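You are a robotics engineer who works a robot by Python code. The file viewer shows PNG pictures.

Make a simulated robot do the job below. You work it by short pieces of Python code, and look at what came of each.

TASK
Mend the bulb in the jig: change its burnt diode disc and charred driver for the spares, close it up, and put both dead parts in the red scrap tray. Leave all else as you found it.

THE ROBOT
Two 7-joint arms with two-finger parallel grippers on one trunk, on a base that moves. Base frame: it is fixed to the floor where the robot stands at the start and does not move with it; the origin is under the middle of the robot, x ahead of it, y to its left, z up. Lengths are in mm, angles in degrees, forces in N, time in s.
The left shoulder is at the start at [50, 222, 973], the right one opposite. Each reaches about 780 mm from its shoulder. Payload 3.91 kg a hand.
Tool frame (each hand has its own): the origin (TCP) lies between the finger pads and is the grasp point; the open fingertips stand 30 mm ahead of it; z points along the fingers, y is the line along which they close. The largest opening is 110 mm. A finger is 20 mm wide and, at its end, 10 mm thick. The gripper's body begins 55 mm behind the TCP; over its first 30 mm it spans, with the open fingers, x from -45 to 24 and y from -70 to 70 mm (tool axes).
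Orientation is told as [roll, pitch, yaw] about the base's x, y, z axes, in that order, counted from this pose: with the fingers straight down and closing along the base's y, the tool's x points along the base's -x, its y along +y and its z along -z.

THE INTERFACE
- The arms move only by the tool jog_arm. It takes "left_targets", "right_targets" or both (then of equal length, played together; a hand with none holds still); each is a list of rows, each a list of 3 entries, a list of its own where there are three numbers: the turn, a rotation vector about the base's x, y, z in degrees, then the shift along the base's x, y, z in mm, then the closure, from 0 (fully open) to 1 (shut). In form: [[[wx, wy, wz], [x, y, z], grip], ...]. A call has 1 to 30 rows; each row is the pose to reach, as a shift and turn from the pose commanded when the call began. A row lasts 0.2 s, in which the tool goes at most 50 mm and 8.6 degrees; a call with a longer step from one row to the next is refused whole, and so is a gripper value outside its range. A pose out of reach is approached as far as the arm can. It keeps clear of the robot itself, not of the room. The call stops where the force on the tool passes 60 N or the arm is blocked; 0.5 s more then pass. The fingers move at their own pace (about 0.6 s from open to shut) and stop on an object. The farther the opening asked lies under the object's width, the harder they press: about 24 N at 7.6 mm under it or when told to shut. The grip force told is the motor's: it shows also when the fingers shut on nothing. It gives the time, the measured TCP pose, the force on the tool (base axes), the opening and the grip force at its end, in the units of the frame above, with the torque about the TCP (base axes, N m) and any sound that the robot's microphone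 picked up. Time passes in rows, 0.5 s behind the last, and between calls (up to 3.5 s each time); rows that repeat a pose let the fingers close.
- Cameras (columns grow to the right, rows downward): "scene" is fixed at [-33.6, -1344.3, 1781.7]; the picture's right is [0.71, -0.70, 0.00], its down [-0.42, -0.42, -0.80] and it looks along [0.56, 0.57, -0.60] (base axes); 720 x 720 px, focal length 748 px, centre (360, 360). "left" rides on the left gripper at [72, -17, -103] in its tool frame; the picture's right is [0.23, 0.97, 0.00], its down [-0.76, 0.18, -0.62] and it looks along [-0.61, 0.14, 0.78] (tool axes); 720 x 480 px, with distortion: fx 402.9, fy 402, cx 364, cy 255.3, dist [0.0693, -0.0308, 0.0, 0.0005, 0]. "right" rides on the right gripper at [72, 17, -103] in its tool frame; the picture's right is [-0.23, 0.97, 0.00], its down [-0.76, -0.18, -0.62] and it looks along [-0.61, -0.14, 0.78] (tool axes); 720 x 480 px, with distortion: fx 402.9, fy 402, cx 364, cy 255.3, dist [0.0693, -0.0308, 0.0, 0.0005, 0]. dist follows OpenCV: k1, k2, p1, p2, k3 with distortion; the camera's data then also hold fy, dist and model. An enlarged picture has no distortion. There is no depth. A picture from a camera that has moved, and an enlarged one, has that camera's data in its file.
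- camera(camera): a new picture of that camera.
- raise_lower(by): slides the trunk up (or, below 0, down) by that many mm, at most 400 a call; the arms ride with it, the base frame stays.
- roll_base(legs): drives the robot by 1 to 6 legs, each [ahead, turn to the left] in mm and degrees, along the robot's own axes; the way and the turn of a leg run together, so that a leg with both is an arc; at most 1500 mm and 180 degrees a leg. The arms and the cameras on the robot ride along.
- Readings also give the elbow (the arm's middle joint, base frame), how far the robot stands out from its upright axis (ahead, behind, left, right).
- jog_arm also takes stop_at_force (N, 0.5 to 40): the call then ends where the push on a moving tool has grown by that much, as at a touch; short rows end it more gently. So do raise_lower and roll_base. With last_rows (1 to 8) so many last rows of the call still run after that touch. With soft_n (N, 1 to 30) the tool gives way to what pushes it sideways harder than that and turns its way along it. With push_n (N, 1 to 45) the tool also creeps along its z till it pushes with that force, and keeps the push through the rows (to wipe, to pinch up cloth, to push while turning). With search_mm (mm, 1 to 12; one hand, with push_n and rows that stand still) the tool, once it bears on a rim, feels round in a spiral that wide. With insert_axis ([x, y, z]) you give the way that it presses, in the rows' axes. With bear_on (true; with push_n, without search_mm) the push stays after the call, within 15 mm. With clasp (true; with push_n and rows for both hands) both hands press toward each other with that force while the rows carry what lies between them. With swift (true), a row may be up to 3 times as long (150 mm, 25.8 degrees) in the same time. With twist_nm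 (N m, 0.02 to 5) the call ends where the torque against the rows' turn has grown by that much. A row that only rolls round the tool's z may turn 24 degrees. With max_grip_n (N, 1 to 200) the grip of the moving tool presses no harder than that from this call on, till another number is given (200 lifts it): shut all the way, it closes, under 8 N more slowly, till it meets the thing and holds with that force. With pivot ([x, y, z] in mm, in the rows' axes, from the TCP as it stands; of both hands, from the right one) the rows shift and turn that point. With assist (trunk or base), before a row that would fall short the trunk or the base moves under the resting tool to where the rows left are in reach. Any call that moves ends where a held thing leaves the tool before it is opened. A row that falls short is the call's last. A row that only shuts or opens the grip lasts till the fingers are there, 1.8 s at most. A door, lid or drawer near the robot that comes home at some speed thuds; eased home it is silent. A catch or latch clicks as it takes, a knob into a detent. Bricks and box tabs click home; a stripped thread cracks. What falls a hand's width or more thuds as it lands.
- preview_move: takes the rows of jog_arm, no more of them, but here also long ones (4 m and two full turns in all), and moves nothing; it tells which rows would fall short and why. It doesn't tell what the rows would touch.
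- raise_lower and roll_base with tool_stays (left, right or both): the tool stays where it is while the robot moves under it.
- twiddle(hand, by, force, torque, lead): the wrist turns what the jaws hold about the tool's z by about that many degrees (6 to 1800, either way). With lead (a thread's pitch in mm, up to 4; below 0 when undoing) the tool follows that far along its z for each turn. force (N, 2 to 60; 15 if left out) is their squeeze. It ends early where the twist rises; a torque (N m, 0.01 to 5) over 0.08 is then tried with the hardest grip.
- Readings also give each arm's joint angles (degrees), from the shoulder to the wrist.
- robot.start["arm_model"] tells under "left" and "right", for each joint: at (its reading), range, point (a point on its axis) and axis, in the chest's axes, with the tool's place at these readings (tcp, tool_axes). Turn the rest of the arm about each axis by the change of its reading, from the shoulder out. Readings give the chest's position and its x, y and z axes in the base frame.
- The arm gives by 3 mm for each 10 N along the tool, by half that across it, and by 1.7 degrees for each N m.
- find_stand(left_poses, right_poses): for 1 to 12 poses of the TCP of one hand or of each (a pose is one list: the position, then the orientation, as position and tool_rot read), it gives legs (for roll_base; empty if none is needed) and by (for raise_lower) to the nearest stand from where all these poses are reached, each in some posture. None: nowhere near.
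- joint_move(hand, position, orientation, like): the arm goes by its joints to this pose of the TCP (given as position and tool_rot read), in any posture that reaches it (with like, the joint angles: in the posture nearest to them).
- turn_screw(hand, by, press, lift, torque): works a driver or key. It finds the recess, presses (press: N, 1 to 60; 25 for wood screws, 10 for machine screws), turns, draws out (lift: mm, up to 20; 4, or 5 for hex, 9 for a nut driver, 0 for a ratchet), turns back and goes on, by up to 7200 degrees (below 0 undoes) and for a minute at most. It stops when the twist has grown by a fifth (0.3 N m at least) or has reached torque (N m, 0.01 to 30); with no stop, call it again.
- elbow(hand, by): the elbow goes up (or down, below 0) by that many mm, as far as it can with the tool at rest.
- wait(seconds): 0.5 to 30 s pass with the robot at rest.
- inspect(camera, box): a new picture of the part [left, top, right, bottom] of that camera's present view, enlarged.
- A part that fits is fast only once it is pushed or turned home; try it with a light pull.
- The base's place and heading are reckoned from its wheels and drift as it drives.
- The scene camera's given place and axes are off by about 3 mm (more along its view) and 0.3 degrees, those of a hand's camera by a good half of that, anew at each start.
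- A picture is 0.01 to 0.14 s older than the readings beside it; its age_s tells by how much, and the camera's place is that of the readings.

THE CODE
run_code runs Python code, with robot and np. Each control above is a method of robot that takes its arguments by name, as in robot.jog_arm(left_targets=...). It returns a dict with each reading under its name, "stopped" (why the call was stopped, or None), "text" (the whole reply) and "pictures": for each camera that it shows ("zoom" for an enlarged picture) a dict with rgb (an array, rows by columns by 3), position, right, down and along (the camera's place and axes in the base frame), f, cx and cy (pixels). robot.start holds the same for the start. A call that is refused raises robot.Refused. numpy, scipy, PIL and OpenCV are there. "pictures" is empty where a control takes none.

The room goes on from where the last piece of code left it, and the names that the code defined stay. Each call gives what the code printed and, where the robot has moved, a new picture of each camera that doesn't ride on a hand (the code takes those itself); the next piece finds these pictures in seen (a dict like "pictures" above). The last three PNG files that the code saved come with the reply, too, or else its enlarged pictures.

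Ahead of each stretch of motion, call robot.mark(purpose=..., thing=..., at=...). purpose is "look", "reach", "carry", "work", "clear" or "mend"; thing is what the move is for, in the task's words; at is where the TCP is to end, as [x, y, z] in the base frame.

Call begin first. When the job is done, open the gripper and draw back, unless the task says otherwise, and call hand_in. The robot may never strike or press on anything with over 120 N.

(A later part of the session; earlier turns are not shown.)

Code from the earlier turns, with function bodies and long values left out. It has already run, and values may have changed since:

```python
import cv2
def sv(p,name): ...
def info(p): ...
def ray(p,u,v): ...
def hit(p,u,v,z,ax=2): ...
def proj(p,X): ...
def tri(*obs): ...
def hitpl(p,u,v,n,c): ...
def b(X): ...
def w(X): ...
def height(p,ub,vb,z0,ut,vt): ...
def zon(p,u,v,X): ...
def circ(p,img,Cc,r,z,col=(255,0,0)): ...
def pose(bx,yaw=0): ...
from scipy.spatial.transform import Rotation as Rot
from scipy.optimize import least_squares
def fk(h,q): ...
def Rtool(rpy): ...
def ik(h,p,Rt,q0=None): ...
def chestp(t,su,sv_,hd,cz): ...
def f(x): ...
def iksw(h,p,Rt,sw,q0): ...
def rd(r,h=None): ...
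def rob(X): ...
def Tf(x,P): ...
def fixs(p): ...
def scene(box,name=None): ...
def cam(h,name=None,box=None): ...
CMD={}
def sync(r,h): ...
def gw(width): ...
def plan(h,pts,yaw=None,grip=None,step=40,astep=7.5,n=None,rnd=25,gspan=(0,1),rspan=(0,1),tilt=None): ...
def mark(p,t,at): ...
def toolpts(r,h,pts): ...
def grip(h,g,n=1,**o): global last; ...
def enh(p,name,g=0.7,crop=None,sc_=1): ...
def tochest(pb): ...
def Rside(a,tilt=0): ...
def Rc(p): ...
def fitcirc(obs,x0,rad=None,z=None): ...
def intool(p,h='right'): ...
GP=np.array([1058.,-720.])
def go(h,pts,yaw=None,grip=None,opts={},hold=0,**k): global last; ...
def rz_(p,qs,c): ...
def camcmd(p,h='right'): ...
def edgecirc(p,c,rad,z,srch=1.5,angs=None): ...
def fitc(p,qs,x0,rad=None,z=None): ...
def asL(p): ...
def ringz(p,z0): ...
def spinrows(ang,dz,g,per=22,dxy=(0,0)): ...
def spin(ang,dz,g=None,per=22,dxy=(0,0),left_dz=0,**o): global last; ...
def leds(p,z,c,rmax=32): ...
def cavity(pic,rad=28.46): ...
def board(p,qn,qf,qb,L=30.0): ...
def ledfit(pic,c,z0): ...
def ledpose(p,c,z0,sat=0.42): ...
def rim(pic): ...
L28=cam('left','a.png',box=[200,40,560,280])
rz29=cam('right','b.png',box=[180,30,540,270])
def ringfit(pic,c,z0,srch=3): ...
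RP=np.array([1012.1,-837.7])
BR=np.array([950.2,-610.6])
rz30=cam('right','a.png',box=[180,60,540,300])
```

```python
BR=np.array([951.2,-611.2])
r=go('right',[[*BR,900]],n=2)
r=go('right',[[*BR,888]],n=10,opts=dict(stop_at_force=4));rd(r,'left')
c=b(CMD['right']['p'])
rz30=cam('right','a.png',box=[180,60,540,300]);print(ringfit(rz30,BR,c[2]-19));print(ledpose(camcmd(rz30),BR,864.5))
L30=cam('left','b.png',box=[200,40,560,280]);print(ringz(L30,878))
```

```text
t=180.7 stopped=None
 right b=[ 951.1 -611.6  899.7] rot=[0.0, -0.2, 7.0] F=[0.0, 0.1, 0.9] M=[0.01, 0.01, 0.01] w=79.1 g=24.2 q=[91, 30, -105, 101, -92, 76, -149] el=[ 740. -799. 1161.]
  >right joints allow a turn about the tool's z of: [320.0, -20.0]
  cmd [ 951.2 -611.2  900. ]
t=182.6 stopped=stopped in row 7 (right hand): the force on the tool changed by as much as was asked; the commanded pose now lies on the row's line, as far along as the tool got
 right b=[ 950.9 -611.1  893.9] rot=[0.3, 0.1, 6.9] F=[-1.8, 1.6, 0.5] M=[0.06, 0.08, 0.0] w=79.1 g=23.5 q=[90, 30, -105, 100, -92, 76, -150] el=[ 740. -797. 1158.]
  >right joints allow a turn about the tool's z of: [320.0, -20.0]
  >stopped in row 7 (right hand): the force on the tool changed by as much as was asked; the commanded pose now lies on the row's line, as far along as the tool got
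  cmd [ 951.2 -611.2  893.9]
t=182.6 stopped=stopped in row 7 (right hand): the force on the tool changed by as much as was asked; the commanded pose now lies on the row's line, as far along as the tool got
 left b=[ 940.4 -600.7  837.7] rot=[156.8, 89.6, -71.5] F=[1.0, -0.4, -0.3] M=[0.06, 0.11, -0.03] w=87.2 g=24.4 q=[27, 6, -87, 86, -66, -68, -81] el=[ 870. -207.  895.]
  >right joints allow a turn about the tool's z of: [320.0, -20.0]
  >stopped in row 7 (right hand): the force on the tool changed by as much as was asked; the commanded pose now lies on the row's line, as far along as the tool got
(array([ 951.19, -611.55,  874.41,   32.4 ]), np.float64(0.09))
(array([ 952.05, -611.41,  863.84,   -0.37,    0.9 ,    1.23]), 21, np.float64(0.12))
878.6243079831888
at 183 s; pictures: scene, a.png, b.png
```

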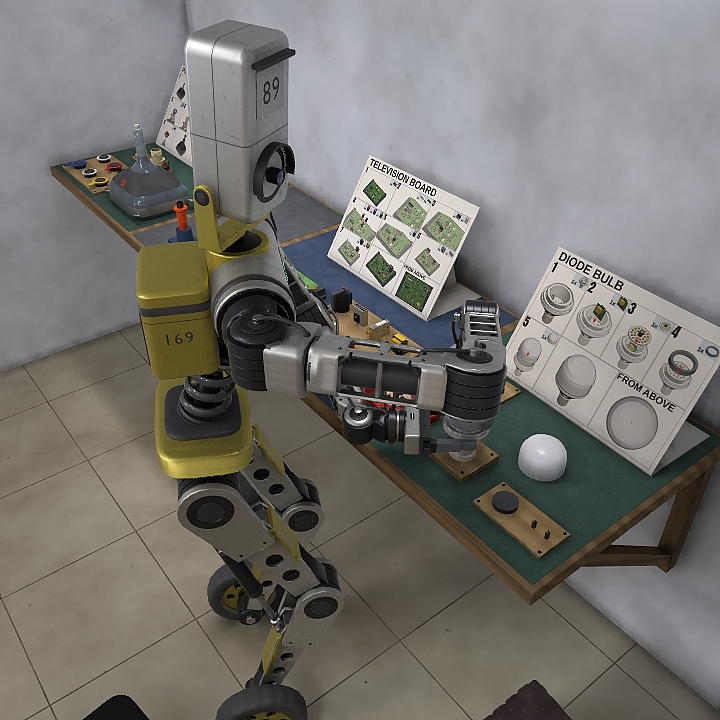

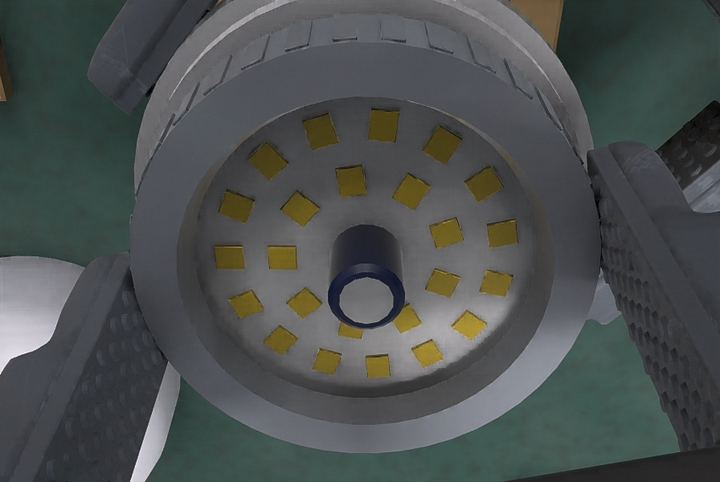

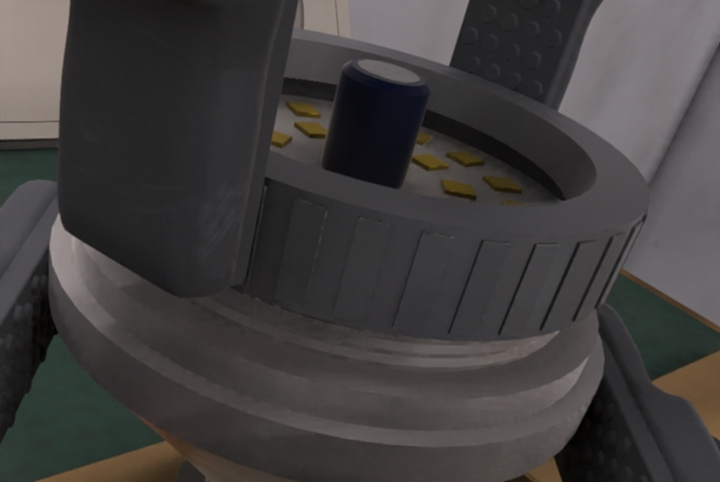

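```python
def spin(ang,dz,g=None,per=22,dxy=(0,0),pre=(0,0,0),**o):
    global last
    c=CMD['right'];g=c['g'] if g is None else g
    rows=[[a,(np.array(t)+w(pre)).tolist(),gg] for a,t,gg in spinrows(ang,dz,g,per,dxy)]
    last=r=robot.jog_arm(right_targets=rows,**o)
    CMD['right']={'p':c['p']+w([*dxy,dz])+w(pre),'R':Rot.from_euler('z',ang,degrees=True)*c['R'],'g':g}
    if r['stopped']: sync(r,'right')
    rd(r);return r
mark('work','ring of the bulb',[*BR,889])
r=spin(-300,-1.7,per=17,pre=(-0.4,0.3,-1.0),twist_nm=0.5)
c=b(CMD['right']['p'])
rz31=cam('right','a.png',box=[180,60,540,300]);print(c,ringfit(rz31,BR,c[2]-19));print(ledpose(camcmd(rz31),BR,863.5))
L31=cam('left','b.png',box=[200,40,560,280]);print(ringz(L31,877))
```

```text
t=186.9 stopped=None
 left b=[ 940.1 -600.3  837.6] rot=[175.5, 89.3, -52.9] F=[-1.1, 1.3, -0.1] M=[-0.03, -0.02, 0.0] w=87.2 g=23.7 q=[27, 6, -87, 85, -67, -68, -80] el=[ 869. -205.  897.]
 right b=[ 949.8 -608.5  893.4] rot=[0.2, -0.2, 66.5] F=[-2.2, -0.7, 3.3] M=[-0.04, 0.21, 0.03] w=79.1 g=24.4 q=[84, 30, -98, 100, -96, 80, 150] el=[ 736. -796. 1131.]
  >right joints allow a turn about the tool's z of: [20.0, -320.0]
[ 950.8 -610.9  891.2] (array([ 951.05, -611.14,  871.87,   32.4 ]), np.float64(0.07))
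(array([ 951.64, -610.44,  862.84,   -0.59,   -0.02,    1.47]), 20, np.float64(0.12))
876.7880673606107
at 187 s; pictures: scene, a.png, b.png
```

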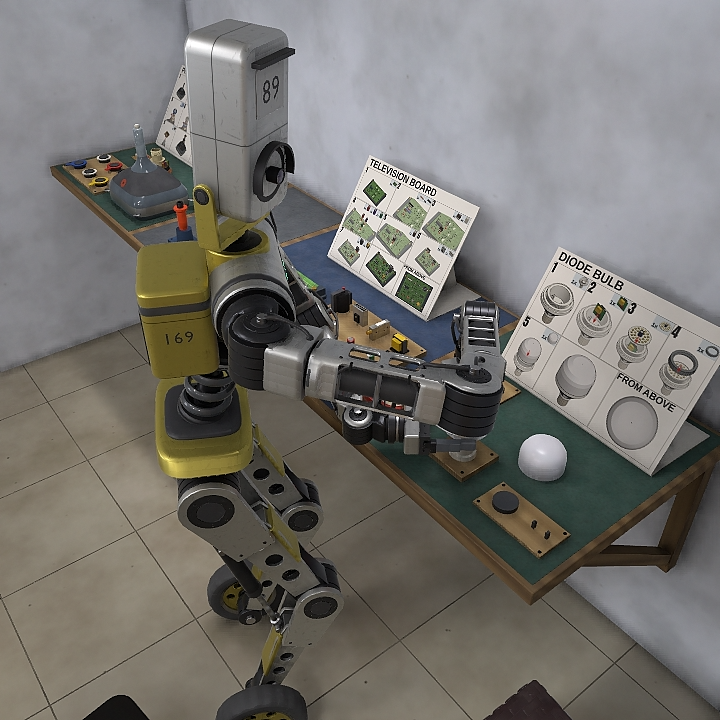

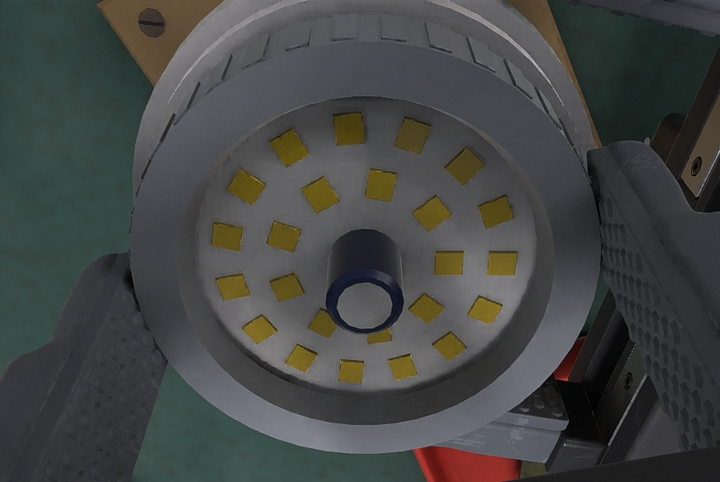

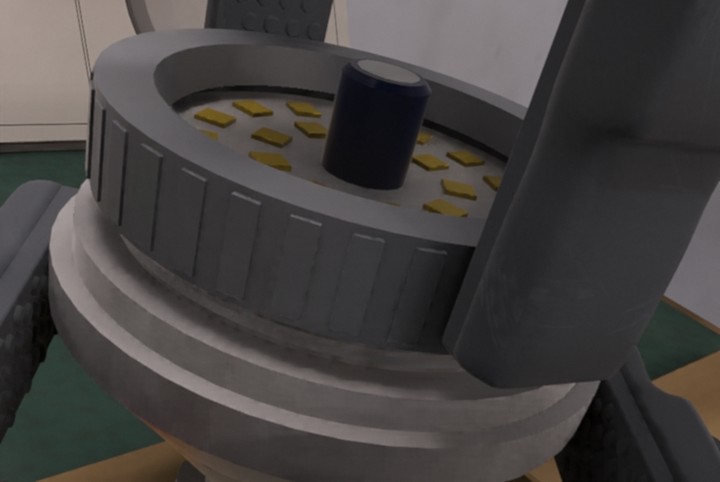

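```python
r=grip('right',gw(90))
r=spin(300,0.8,dxy=(-0.3,0))
r=grip('right',1,max_grip_n=24)
r=spin(-300,-1.8,per=17,twist_nm=0.5)
c=b(CMD['right']['p'])
rz31=cam('right','a.png',box=[180,60,540,300]);print(c,ringfit(rz31,BR,c[2]-19));print(ledpose(camcmd(rz31),BR,863.5))
L32=cam('left','b.png',box=[200,40,560,280]);print(ringz(L32,875))
```

```text
t=187.4 stopped=None
 right b=[ 952.5 -610.5  891.9] rot=[0.3, -0.2, 66.4] F=[0.3, 0.8, -0.1] M=[-0.02, 0.01, 0.0] w=90.3 g=0.1 q=[84, 30, -98, 99, -96, 80, 150] el=[ 739. -796. 1135.]
  >right joints allow a turn about the tool's z of: [20.0, -320.0]
t=191.0 stopped=None
 left b=[ 940.2 -600.5  837.7] rot=[166.1, 89.6, -62.2] F=[0.1, -0.3, -0.4] M=[0.01, -0.02, 0.01] w=87.2 g=23.8 q=[27, 6, -87, 86, -67, -68, -81] el=[ 874. -203.  894.]
 right b=[ 949.4 -610.8  891. ] rot=[0.4, -0.6, 6.8] F=[0.0, 0.5, -0.3] M=[-0.02, 0.01, 0.01] w=90.3 g=0.0 q=[89, 30, -104, 100, -93, 76, -149] el=[ 740. -798. 1154.]
  >right joints allow a turn about the tool's z of: [320.0, -20.0]
t=192.0 stopped=None
 right b=[ 949.8 -610.5  891. ] rot=[0.3, -0.2, 6.6] F=[0.1, 0.0, 0.9] M=[0.06, -0.04, -0.01] w=78.2 g=24.0 q=[89, 30, -104, 100, -93, 76, -149] el=[ 741. -796. 1155.]
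  >right joints allow a turn about the tool's z of: [320.0, -20.0]
t=196.4 stopped=None
 left b=[ 940.  -600.3  837.7] rot=[157.7, 89.4, -70.7] F=[-0.6, 0.5, -1.0] M=[-0.06, 0.04, -0.05] w=87.2 g=23.8 q=[27, 6, -87, 86, -67, -68, -80] el=[ 871. -209.  894.]
 right b=[ 951.1 -609.4  891.6] rot=[0.4, -0.2, 66.6] F=[-1.4, -1.4, -0.6] M=[-0.05, 0.1, 0.03] w=78.2 g=23.6 q=[84, 30, -98, 100, -96, 80, 150] el=[ 738. -799. 1137.]
  >right joints allow a turn about the tool's z of: [20.0, -320.0]
[ 950.5 -610.9  890.2] (array([ 950.92, -610.86,  870.81,   32.4 ]), np.float64(0.1))
(array([ 951.43, -610.14,  863.61,   -0.69,   -0.15,    1.59]), 21, np.float64(0.08))
874.6706051013346
at 196 s; pictures: scene, a.png, b.png
```

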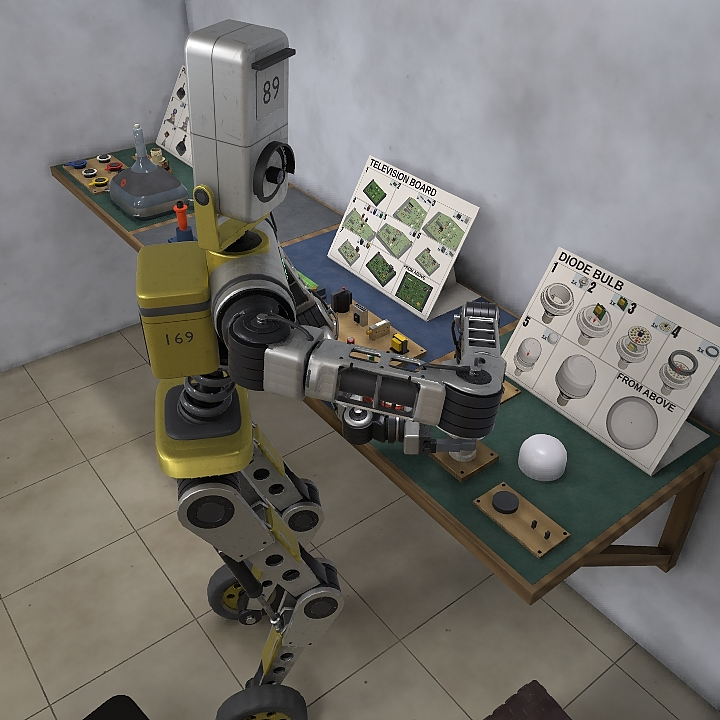

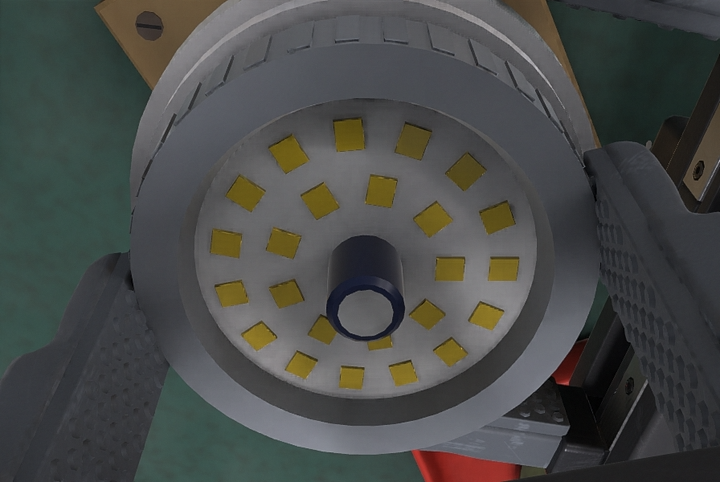

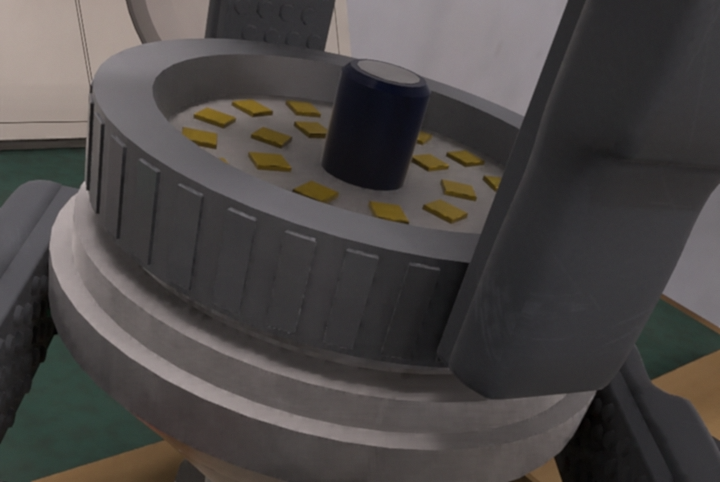

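```python
r=grip('right',gw(90))
r=spin(210,0,dxy=(-0.1,-0.1))
r=grip('right',1,max_grip_n=24)
angs=np.cumsum([6,12,15,15,15,13,10,8]+[5]*21)
c0=dict(CMD['right'])
rows=[[[0,0,-float(a)],[0,0,-2.5*min(a,140)/360],1] for a in angs]
r=robot.jog_arm(right_targets=rows,twist_nm=0.4);rd(r)
yaw_now=r['right_tool_rot'][2];print('turned',(c0['R'].as_euler('xyz',degrees=True)[2]-yaw_now)%360)
CMD['right']={'p':c0['p']-[0,0,0.9],'R':Rot.from_euler('z',yaw_now,degrees=True),'g':1.}
c=b(CMD['right']['p'])
rz31=cam('right','a.png',box=[180,60,540,300]);print(c,ringfit(rz31,BR,c[2]-19));print(ledpose(camcmd(rz31),BR,863.5))
L33=cam('left','b.png',box=[200,40,560,280]);print(ringz(L33,874))
```

```text
t=196.9 stopped=None
 right b=[ 951.2 -609.1  891.7] rot=[0.4, -0.2, 66.6] F=[-0.1, 1.2, 0.1] M=[0.02, 0.01, 0.01] w=90.1 g=0.1 q=[84, 30, -98, 100, -96, 80, 150] el=[ 738. -799. 1137.]
  >right joints allow a turn about the tool's z of: [20.0, -320.0]
t=199.8 stopped=None
 left b=[ 940.  -600.5  837.7] rot=[163.4, 89.5, -65.0] F=[-0.9, 0.9, 0.6] M=[0.02, 0.04, -0.03] w=87.2 g=23.7 q=[27, 6, -87, 85, -67, -68, -80] el=[ 871. -209.  898.]
 right b=[ 950.8 -609.6  891.5] rot=[0.1, -0.3, -83.2] F=[-0.1, -0.4, 0.4] M=[-0.02, -0.02, -0.03] w=90.1 g=0.0 q=[88, 30, -103, 100, -95, 76, -59] el=[ 739. -797. 1148.]
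  >right joints allow a turn about the tool's z of: [230.0, -110.0]
t=200.9 stopped=None
 right b=[ 951.1 -609.6  891.5] rot=[0.1, -0.3, -83.2] F=[-1.6, 0.1, -0.6] M=[0.03, 0.0, 0.0] w=79.3 g=24.2 q=[88, 30, -103, 100, -95, 76, -59] el=[ 739. -797. 1148.]
  >right joints allow a turn about the tool's z of: [230.0, -110.0]
t=204.6 stopped=stopped in row 16 (right hand): the torque grew by the amount asked; the commanded pose is now the measured one
 left b=[ 940.2 -600.7  837.7] rot=[-156.9, 89.5, -25.5] F=[-1.7, 0.3, -0.3] M=[0.05, 0.01, 0.26] w=87.2 g=24.0 q=[27, 7, -87, 86, -67, -68, -81] el=[ 871. -208.  898.]
 right b=[ 950.2 -610.2  890.4] rot=[0.4, -0.1, 148.5] F=[0.1, 0.2, 0.4] M=[0.07, 0.01, -0.29] w=79.3 g=23.8 q=[86, 30, -101, 100, -95, 79, 69] el=[ 741. -797. 1141.]
  >right joints allow a turn about the tool's z of: [100.0, -240.0]
  >stopped in row 16 (right hand): the torque grew by the amount asked; the commanded pose is now the measured one
turned 128.24271902287796
[ 950.4 -611.   889.3] (array([ 951.51, -611.15,  870.6 ,   32.4 ]), np.float64(0.08))
(array([ 951.13, -610.46,  863.57,    0.77,   -0.12,    1.32]), 23, np.float64(0.09))
874.4247295006219
at 205 s; pictures: scene, a.png, b.png
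```

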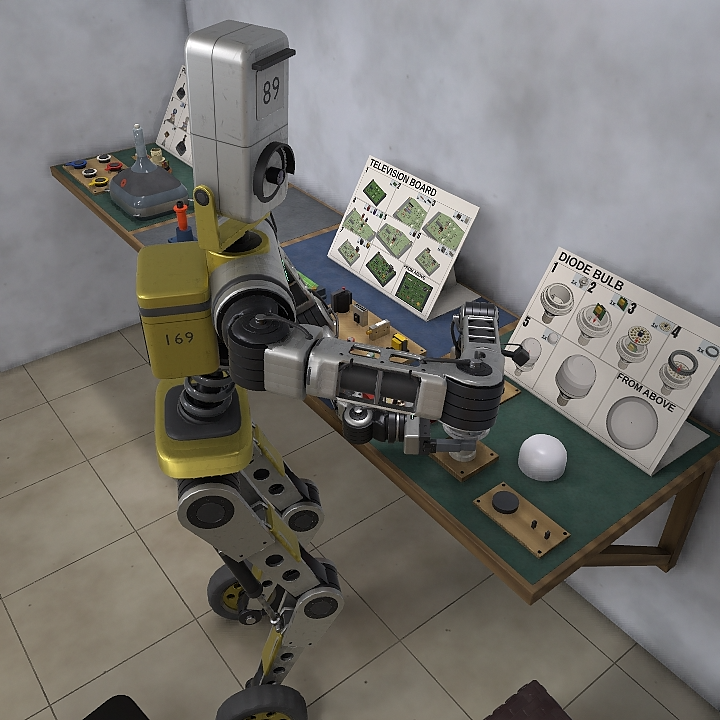

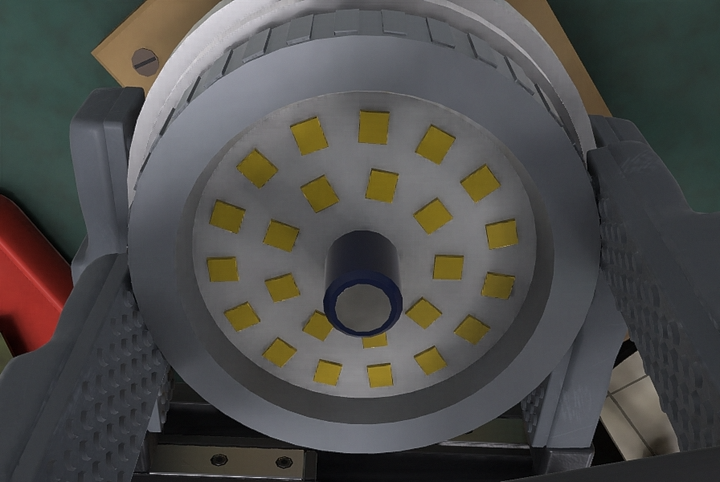

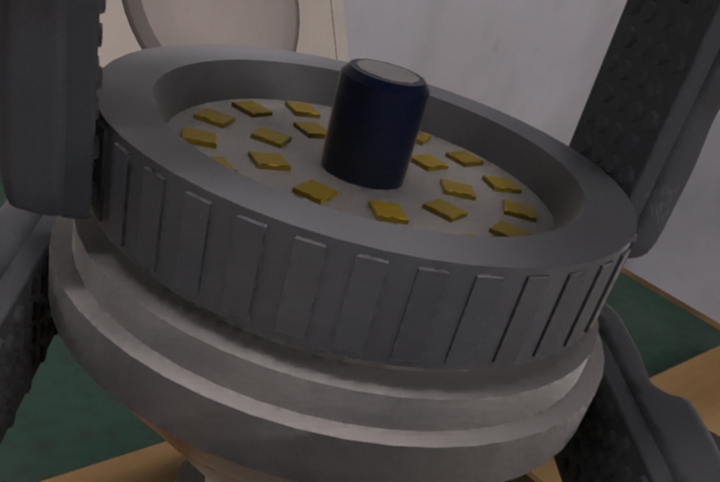

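```python
rows=[[[0,0,-1.2*i],[0,0,0],1] for i in range(1,9)]
r=robot.jog_arm(right_targets=rows,twist_nm=0.3);rd(r)
sync(r,'right')
rz32=cam('right','a.png',box=[180,60,540,300]);print(ledpose(camcmd(rz32),BR,864.5))
L34=cam('left','b.png',box=[200,40,560,280]);print(ledpose(asL(L34),np.array([954.3,-614]),867.2),ledpose(asL(L33),np.array([954.3,-614]),867.2))
```

```text
t=205.8 stopped=stopped in row 4 (right hand): the torque grew by the amount asked; the commanded pose is now the measured one
 left b=[ 940.2 -600.6  837.7] rot=[-159.6, 89.5, -29.1] F=[-1.0, -1.1, -0.6] M=[0.01, -0.03, 0.12] w=87.2 g=23.4 q=[27, 7, -87, 86, -67, -67, -80] el=[ 871. -203.  897.]
 right b=[ 950.2 -610.2  890.3] rot=[0.4, -0.3, 146.9] F=[0.2, 0.3, 1.2] M=[0.0, 0.0, -0.14] w=79.3 g=24.4 q=[86, 30, -101, 100, -95, 79, 70] el=[ 741. -797. 1141.]
  >right joints allow a turn about the tool's z of: [100.0, -240.0]
  >stopped in row 4 (right hand): the torque grew by the amount asked; the commanded pose is now the measured one
(array([ 950.71, -609.75,  864.54,    0.55,    0.34,    0.39]), 23, np.float64(0.07))
(array([ 954.82, -614.37,  866.92,    0.45,    0.97,    1.42]), 6, np.float64(0.08)) (array([ 954.95, -614.59,  866.83,    0.47,    0.93,    1.45]), 6, np.float64(0.07))
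at 206 s; pictures: scene, a.png, b.png
```

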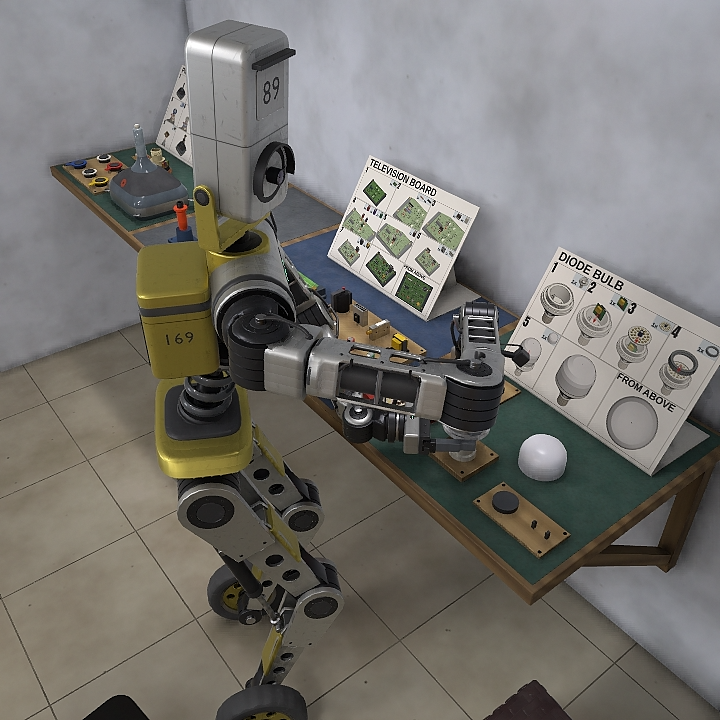

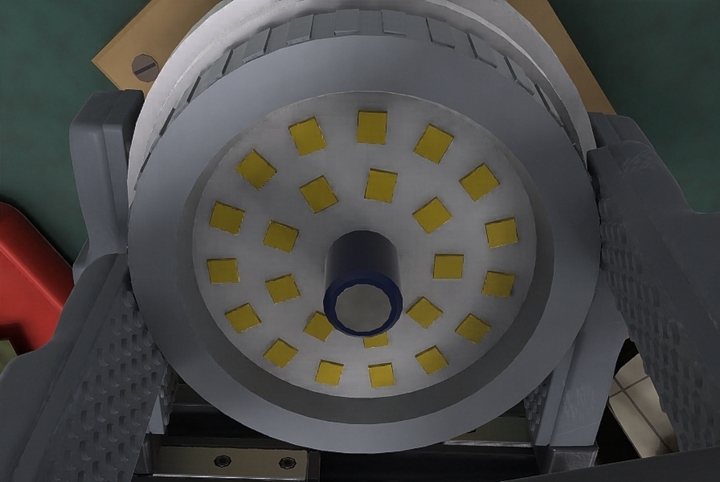

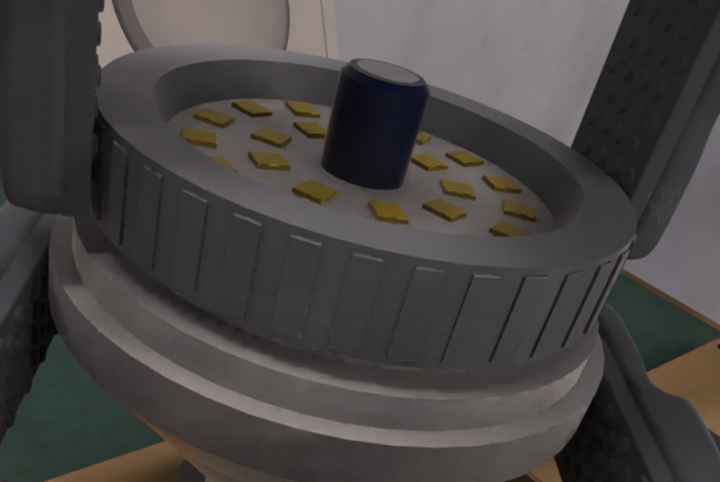

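```python
mark('clear','ring of the bulb',[*BR,930])
r=grip('right',gw(94))
mark('reach','globe of the bulb',[*GP,795])
c=b(CMD['right']['p'])
r=go('right',[[c[0],c[1],940],[*GP,935],[*GP,856]],yaw=-100,grip=gw(108),gspan=(0.2,0.6),rspan=(0.04,0.96),rnd=30,step=40)
```

```text
t=206.3 stopped=None
 right b=[ 950.1 -610.2  890.3] rot=[0.4, -0.2, 147.3] F=[-0.2, -0.4, 0.3] M=[0.05, -0.02, 0.0] w=94.1 g=0.0 q=[86, 30, -101, 100, -95, 79, 70] el=[ 741. -797. 1141.]
  >right joints allow a turn about the tool's z of: [100.0, -240.0]
t=211.3 stopped=None
 right b=[1057.  -718.9  856.3] rot=[0.0, -0.1, -108.0] F=[0.0, 0.3, -0.4] M=[-0.03, -0.01, -0.03] w=105.7 g=0.2 q=[81, 18, -97, 54, -91, 77, -69] el=[ 778. -754. 1111.]
  >right joints allow a turn about the tool's z of: [240.0, -100.0]
  cmd [1058. -720.  856.]
at 211 s; pictures: scene
```

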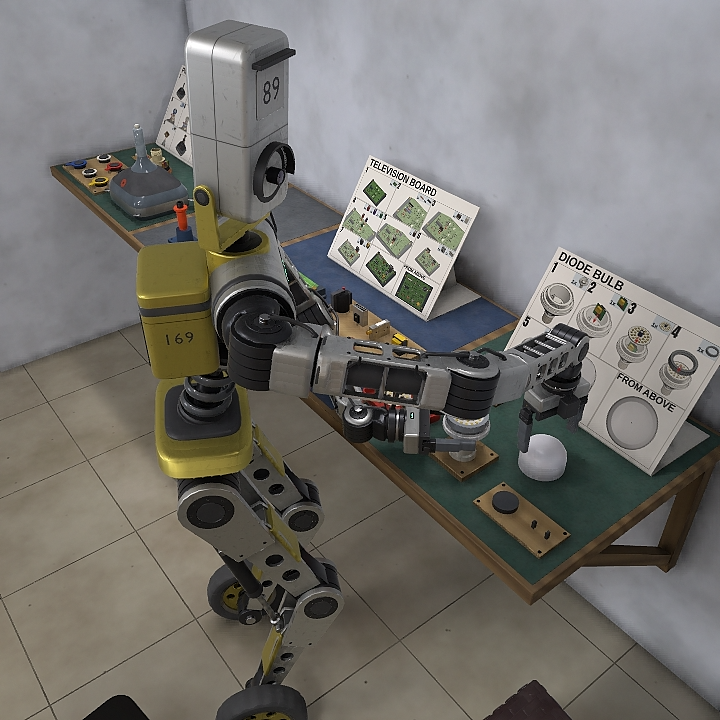

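```python
rz33=cam('right','a.png',box=[180,20,600,300]);L35=cam('left','b.png',box=[200,40,560,280])
def dot(p,u,v,R=40):
    g=cv2.cvtColor(p['rgb'],cv2.COLOR_RGB2GRAY).astype(float);g=np.abs(cv2.GaussianBlur(g,(0,0),1.5)-cv2.GaussianBlur(g,(0,0),6))[v-R:v+R,u-R:u+R]
    m=np.maximum(g-0.6*g.max(),0);yy,xx=np.indices(g.shape);return u-R+(m*xx).sum()/m.sum(),v-R+(m*yy).sum()/m.sum()
p=camcmd(rz33);q=proj(p,w([*GP,817]))[0];q2=dot(p,int(q[0]),int(q[1]));print(q,q2,b(hit(p,*q2,817)),b(hit(rz33,*q2,817)))
```

```text
[316.02 265.73] (np.float64(308.64233295525815), np.float64(257.36632141702194)) [1057.3  -717.47  817.  ] [1056.45 -717.42  817.  ]
at 211 s; pictures: a.png, b.png
```

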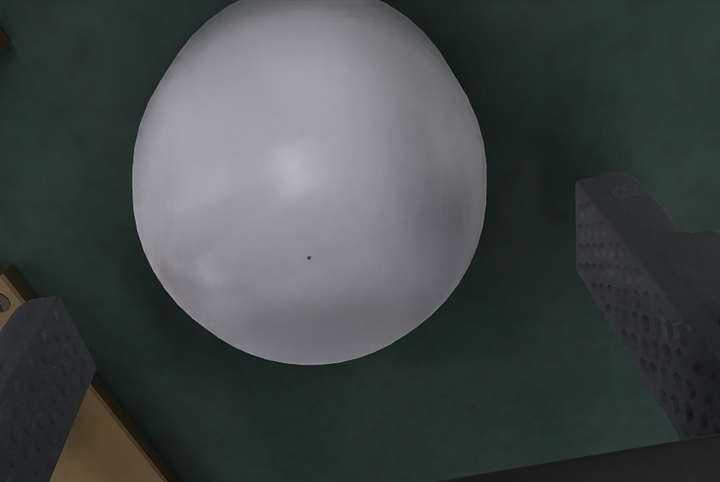

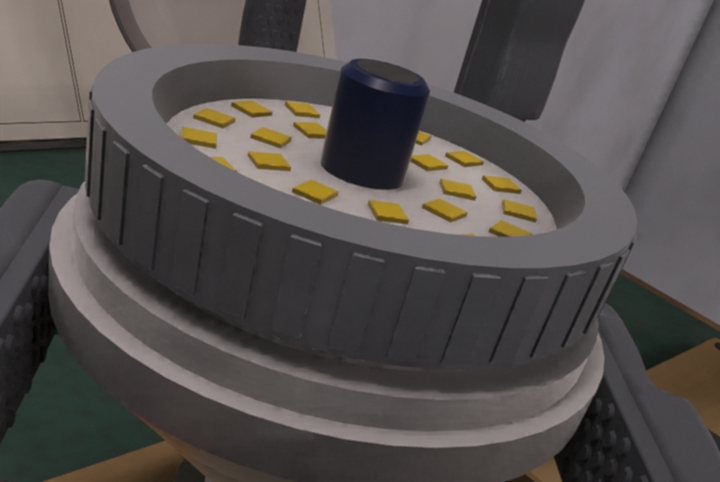

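```python
GP=np.array([1057.5,-718.3])
r=go('right',[[*GP,795]],step=22)
r=grip('right',1,max_grip_n=24)
rz34=cam('right','c.png',box=[180,30,600,310]);q2=dot(rz34,320,420);print(q2,b(hit(camcmd(rz34),*q2,817.5)))
BR=np.array([950.8,-610.2])
mark('carry','globe of the bulb',[*BR,884])
r=go('right',[[*GP,955],[*BR,958],[*BR,912]],rnd=25,step=33)
```

```text
t=212.7 stopped=None
 right b=[1057.2 -717.6  794.7] rot=[0.0, -0.1, -108.0] F=[0.2, 0.3, -0.2] M=[0.03, 0.01, 0.0] w=105.7 g=0.0 q=[74, 14, -98, 46, -93, 71, -73] el=[ 785. -730. 1079.]
  >right joints allow a turn about the tool's z of: [240.0, -100.0]
  cmd [1057.5 -718.3  795. ]
t=213.7 stopped=None
 right b=[1057.2 -717.3  794.5] rot=[0.0, -0.1, -108.0] F=[-0.3, 0.6, -0.2] M=[-0.02, 0.0, 0.02] w=88.7 g=23.9 q=[74, 14, -98, 46, -93, 71, -73] el=[ 785. -730. 1079.]
  >right joints allow a turn about the tool's z of: [240.0, -100.0]
(np.float64(314.09220002999626), np.float64(428.89066568366985)) [1057.8  -716.98  817.5 ]
t=217.3 stopped=None
 right b=[ 950.4 -609.3  913.6] rot=[0.1, 0.0, -108.0] F=[0.6, 0.6, 0.5] M=[0.0, 0.03, 0.02] w=88.7 g=23.9 q=[88, 31, -99, 101, -93, 81, -34] el=[ 736. -798. 1151.]
  >right joints allow a turn about the tool's z of: [210.0, -130.0]
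  cmd [ 950.8 -610.2  912. ]
at 217 s; pictures: scene, c.png
```

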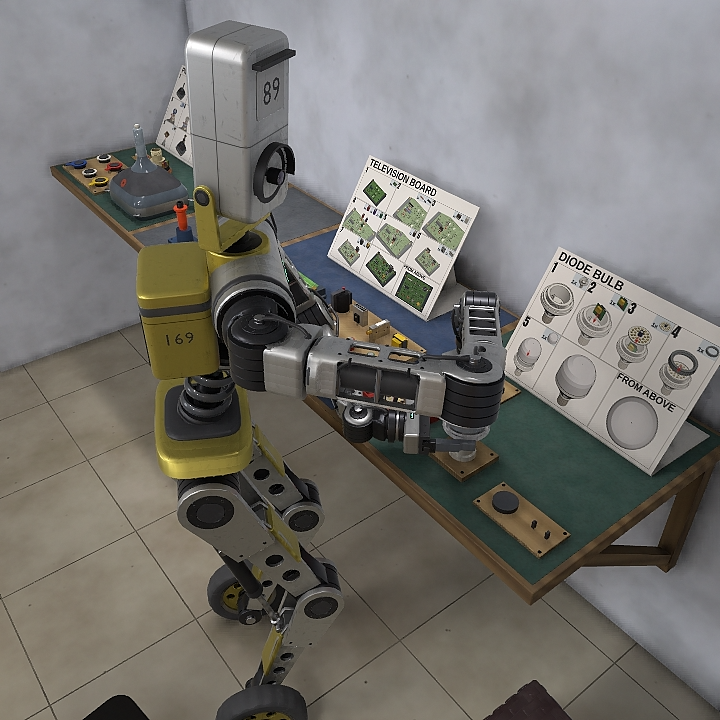

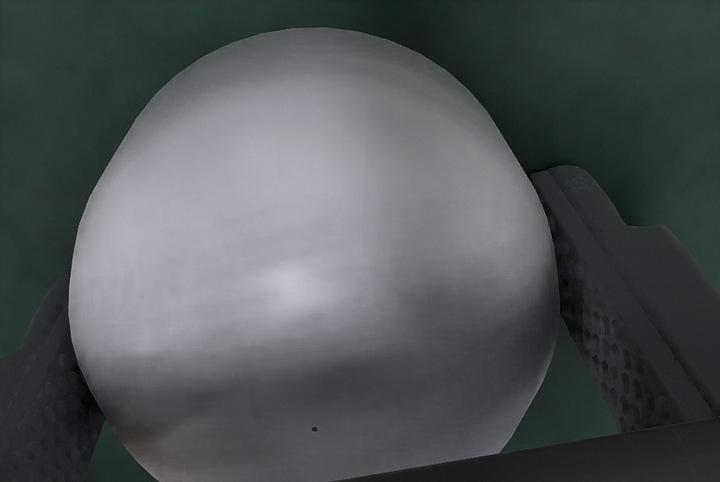

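```python
rz35=cam('right','a.png',box=[180,0,600,280]);L36=cam('left','b.png',box=[170,10,590,290]);s17=scene([425,385,505,465],'c.png')
```

```text
at 217 s; pictures: a.png, b.png, c.png
```

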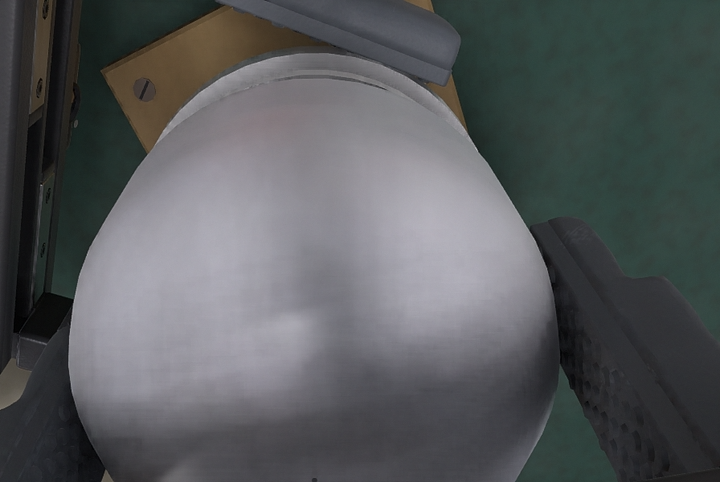

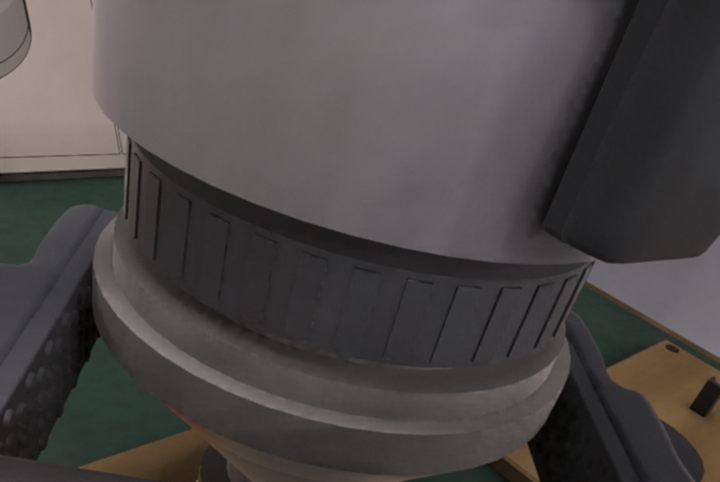

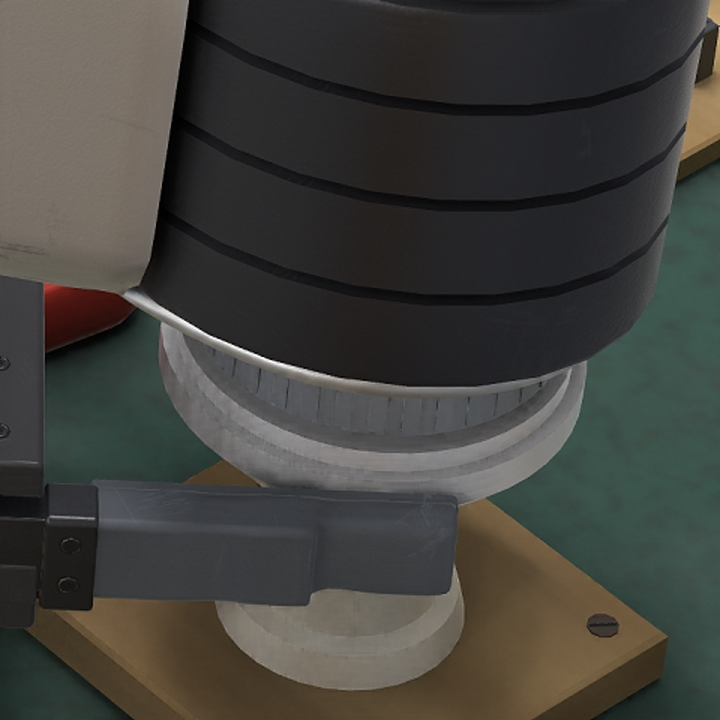

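```python
def fit2(p,qs,rad,z,c=(950,-610)):
    s=least_squares(lambda x:np.array([np.linalg.norm(b(hit(p,*q,z))[:2]-x)-rad for q in qs]),c,loss='cauchy',f_scale=.2);return s.x,np.median(np.abs(s.fun)).round(2)
p=camcmd(rz35)
sav=dict(CMD['right']);pg=camcmd(rz34)
eg=edgecirc(pg,BR+[0.2,1.2],45,876.5,2.5,np.arange(20,120,3))
for z in (875.5,876.5,877.5): print('globe R',z,fit2(pg,eg,45.1,z))
eb=[(160,136),(190,100),(230,72),(270,58),(310,53),(350,56),(390,68),(430,92),(465,130)]
for z in (838,840,842,848): print('body R',z,fit2(p,eb,45.1,z))
pl=asL(L36)
gl=[(96,97),(120,130),(170,165),(240,198),(320,226),(400,247),(480,260),(550,264)]
bl=[(93,262),(120,316),(170,355),(240,392),(320,419),(400,433),(470,432),(530,414),(565,382)]
print('globe L',fitc(pl,gl,[952,-612,879],rad=45));print('body L',fitc(pl,bl,[952,-612,851],rad=45))
for z in(879,880,881): print(z,fit2(pl,gl,45,z))
```

```text
globe R 875.5 (array([ 950.61, -609.58]), np.float64(0.05))
globe R 876.5 (array([ 950.69, -609.43]), np.float64(0.05))
globe R 877.5 (array([ 950.78, -609.29]), np.float64(0.06))
body R 838 (array([ 949.58, -611.55]), np.float64(0.26))
body R 840 (array([ 949.77, -611.29]), np.float64(0.24))
body R 842 (array([ 949.98, -611.03]), np.float64(0.2))
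body R 848 (array([ 950.41, -610.3 ]), np.float64(0.06))
globe L (array([ 953.65, -612.06,  878.95,   45.  ]), np.float64(0.08))
body L (array([ 952.47, -612.54,  852.19,   45.  ]), np.float64(0.22))
879 (array([ 953.55, -612.  ]), np.float64(0.08))
880 (array([ 952.04, -610.27]), np.float64(0.06))
881 (array([ 950.51, -608.55]), np.float64(0.11))
at 217 s; pictures: none, as the robot has not moved
```

```python
GB=np.array([950.3,-611.2])
r=go('right',[[*GB,906],[*GB,893]],n=5,rnd=3)
mark('work','globe of the bulb',[*GB,883])
r=go('right',[[*GB,878]],n=12,opts=dict(stop_at_force=8));rd(r,'left')
L37=cam('left',box=[170,70,590,350]);enh(L37,'a.png',0.9);s18=scene([425,385,505,465],'b.png')
```

```text
t=218.7 stopped=None
 right b=[ 951.  -611.1  892. ] rot=[0.0, -0.1, -108.0] F=[-1.0, -0.4, -0.1] M=[0.01, 0.0, 0.0] w=88.7 g=23.3 q=[86, 30, -100, 100, -95, 79, -35] el=[ 736. -797. 1140.]
  >right joints allow a turn about the tool's z of: [210.0, -130.0]
  cmd [ 950.3 -611.2  893. ]
t=221.2 stopped=stopped in row 10 (right hand): the force on the tool changed by as much as was asked; the commanded pose now lies on the row's line, as far along as the tool got
 right b=[ 950.1 -610.1  885. ] rot=[-0.1, -0.1, -108.0] F=[1.1, 0.1, -0.1] M=[0.01, 0.06, 0.02] w=88.7 g=23.6 q=[86, 30, -101, 100, -96, 78, -35] el=[ 740. -797. 1135.]
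  >right joints allow a turn about the tool's z of: [210.0, -130.0]
  >heard: snap
  >stopped in row 10 (right hand): the force on the tool changed by as much as was asked; the commanded pose now lies on the row's line, as far along as the tool got
  cmd [ 950.3 -611.2  885. ]
t=221.2 stopped=stopped in row 10 (right hand): the force on the tool changed by as much as was asked; the commanded pose now lies on the row's line, as far along as the tool got
 left b=[ 940.  -600.5  837.6] rot=[-161.9, 89.4, -31.6] F=[0.2, 0.2, -0.4] M=[-0.05, -0.04, 0.01] w=87.2 g=24.0 q=[27, 7, -88, 86, -67, -67, -80] el=[ 874. -204.  896.]
  >right joints allow a turn about the tool's z of: [210.0, -130.0]
  >heard: snap
  >stopped in row 10 (right hand): the force on the tool changed by as much as was asked; the commanded pose now lies on the row's line, as far along as the tool got
at 221 s; pictures: scene, a.png, b.png
```

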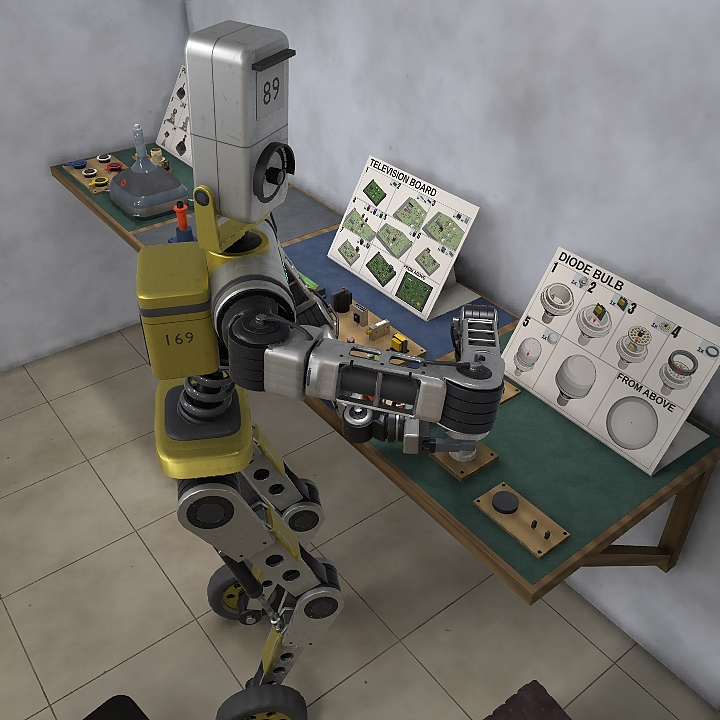

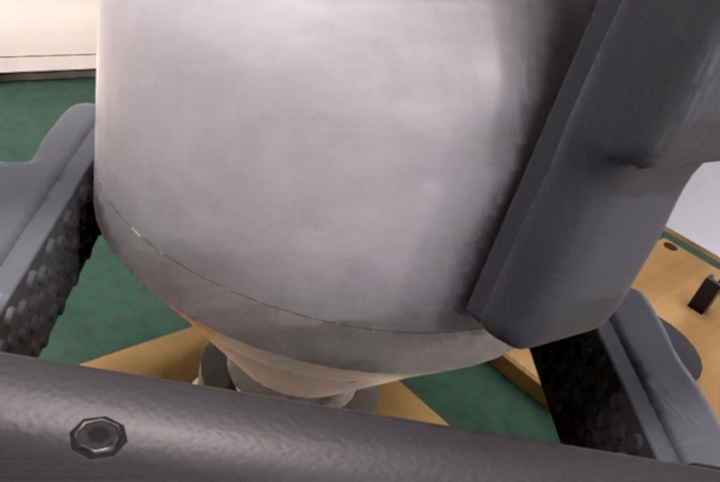

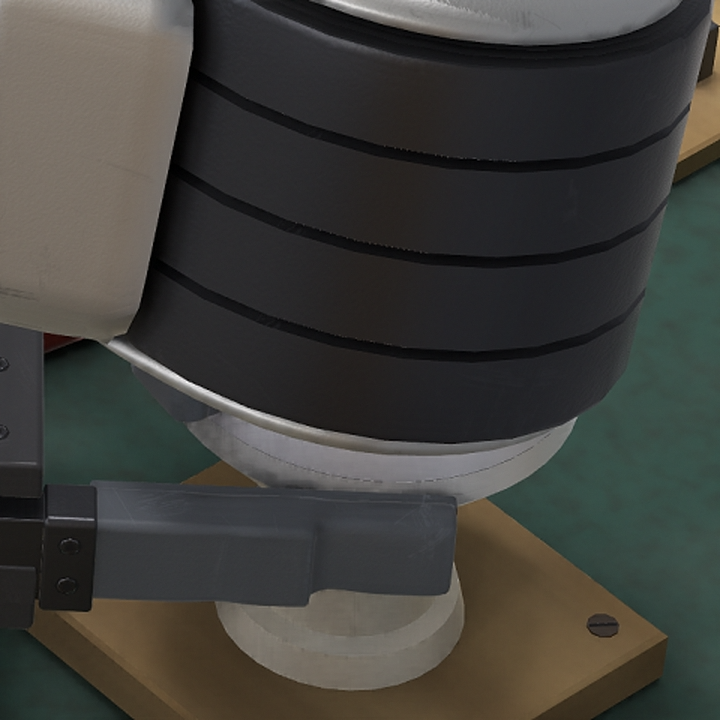

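```python
r=go('right',[[*GB,887.0]],n=3,hold=3);rd(r,'left')
L38=cam('left',box=[170,70,590,350]);enh(L38,'a.png',0.9)
```

```text
t=222.4 stopped=None
 right b=[ 950.4 -610.3  885.3] rot=[-0.3, 0.1, -108.0] F=[-1.0, 2.0, -1.8] M=[0.12, 0.09, 0.03] w=88.7 g=24.4 q=[86, 30, -100, 100, -96, 78, -35] el=[ 741. -797. 1137.]
  >right joints allow a turn about the tool's z of: [210.0, -130.0]
  cmd [ 950.3 -611.2  887. ]
t=222.4 stopped=None
 left b=[ 940.2 -600.6  837.9] rot=[-154.5, 89.5, -24.2] F=[-0.1, -0.5, 1.2] M=[0.06, 0.05, 0.03] w=87.2 g=24.0 q=[27, 7, -87, 86, -66, -67, -81] el=[ 874. -204.  896.]
  >right joints allow a turn about the tool's z of: [210.0, -130.0]
at 222 s; pictures: scene, a.png
```

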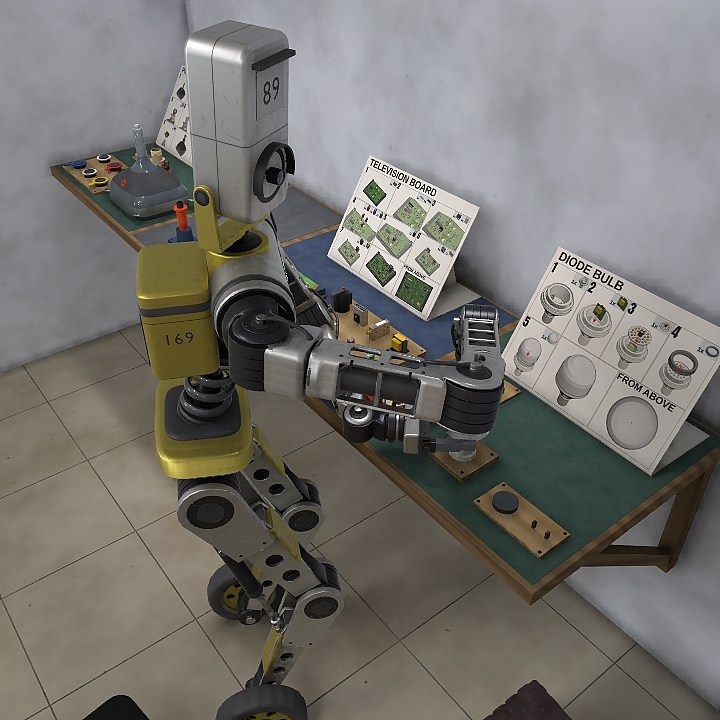

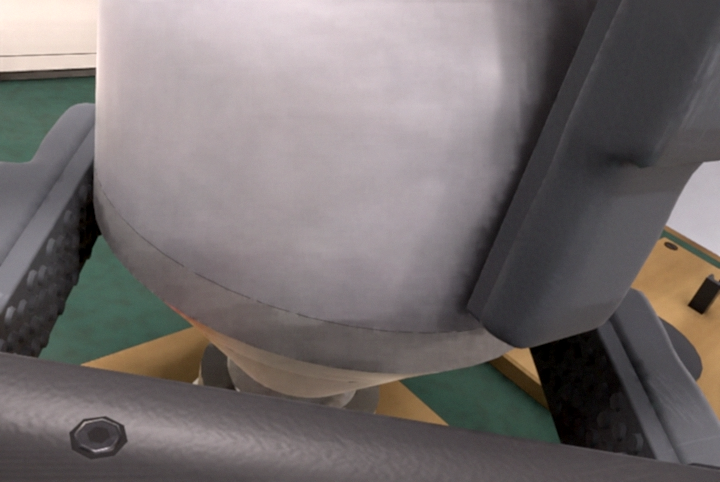

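```python
r=go('right',[[*GB,888.2]],n=2,hold=3);rd(r,'left')
L39=cam('left',box=[170,70,590,350]);enh(L39,'a.png',0.9)
```

```text
t=223.5 stopped=None
 right b=[ 948.8 -610.9  887. ] rot=[-0.1, -0.1, -108.0] F=[-0.5, 0.9, -6.1] M=[0.01, 0.03, 0.03] w=88.7 g=24.1 q=[86, 30, -100, 100, -96, 78, -35] el=[ 740. -797. 1138.]
  >right joints allow a turn about the tool's z of: [210.0, -130.0]
  cmd [ 950.3 -611.2  888.2]
t=223.5 stopped=None
 left b=[ 938.8 -601.1  838.2] rot=[-162.3, 89.2, -32.1] F=[-0.5, 1.0, 3.1] M=[-0.02, -0.03, -0.01] w=87.2 g=23.9 q=[27, 7, -88, 86, -67, -67, -81] el=[ 874. -204.  896.]
  >right joints allow a turn about the tool's z of: [210.0, -130.0]
at 224 s; pictures: scene, a.png
```

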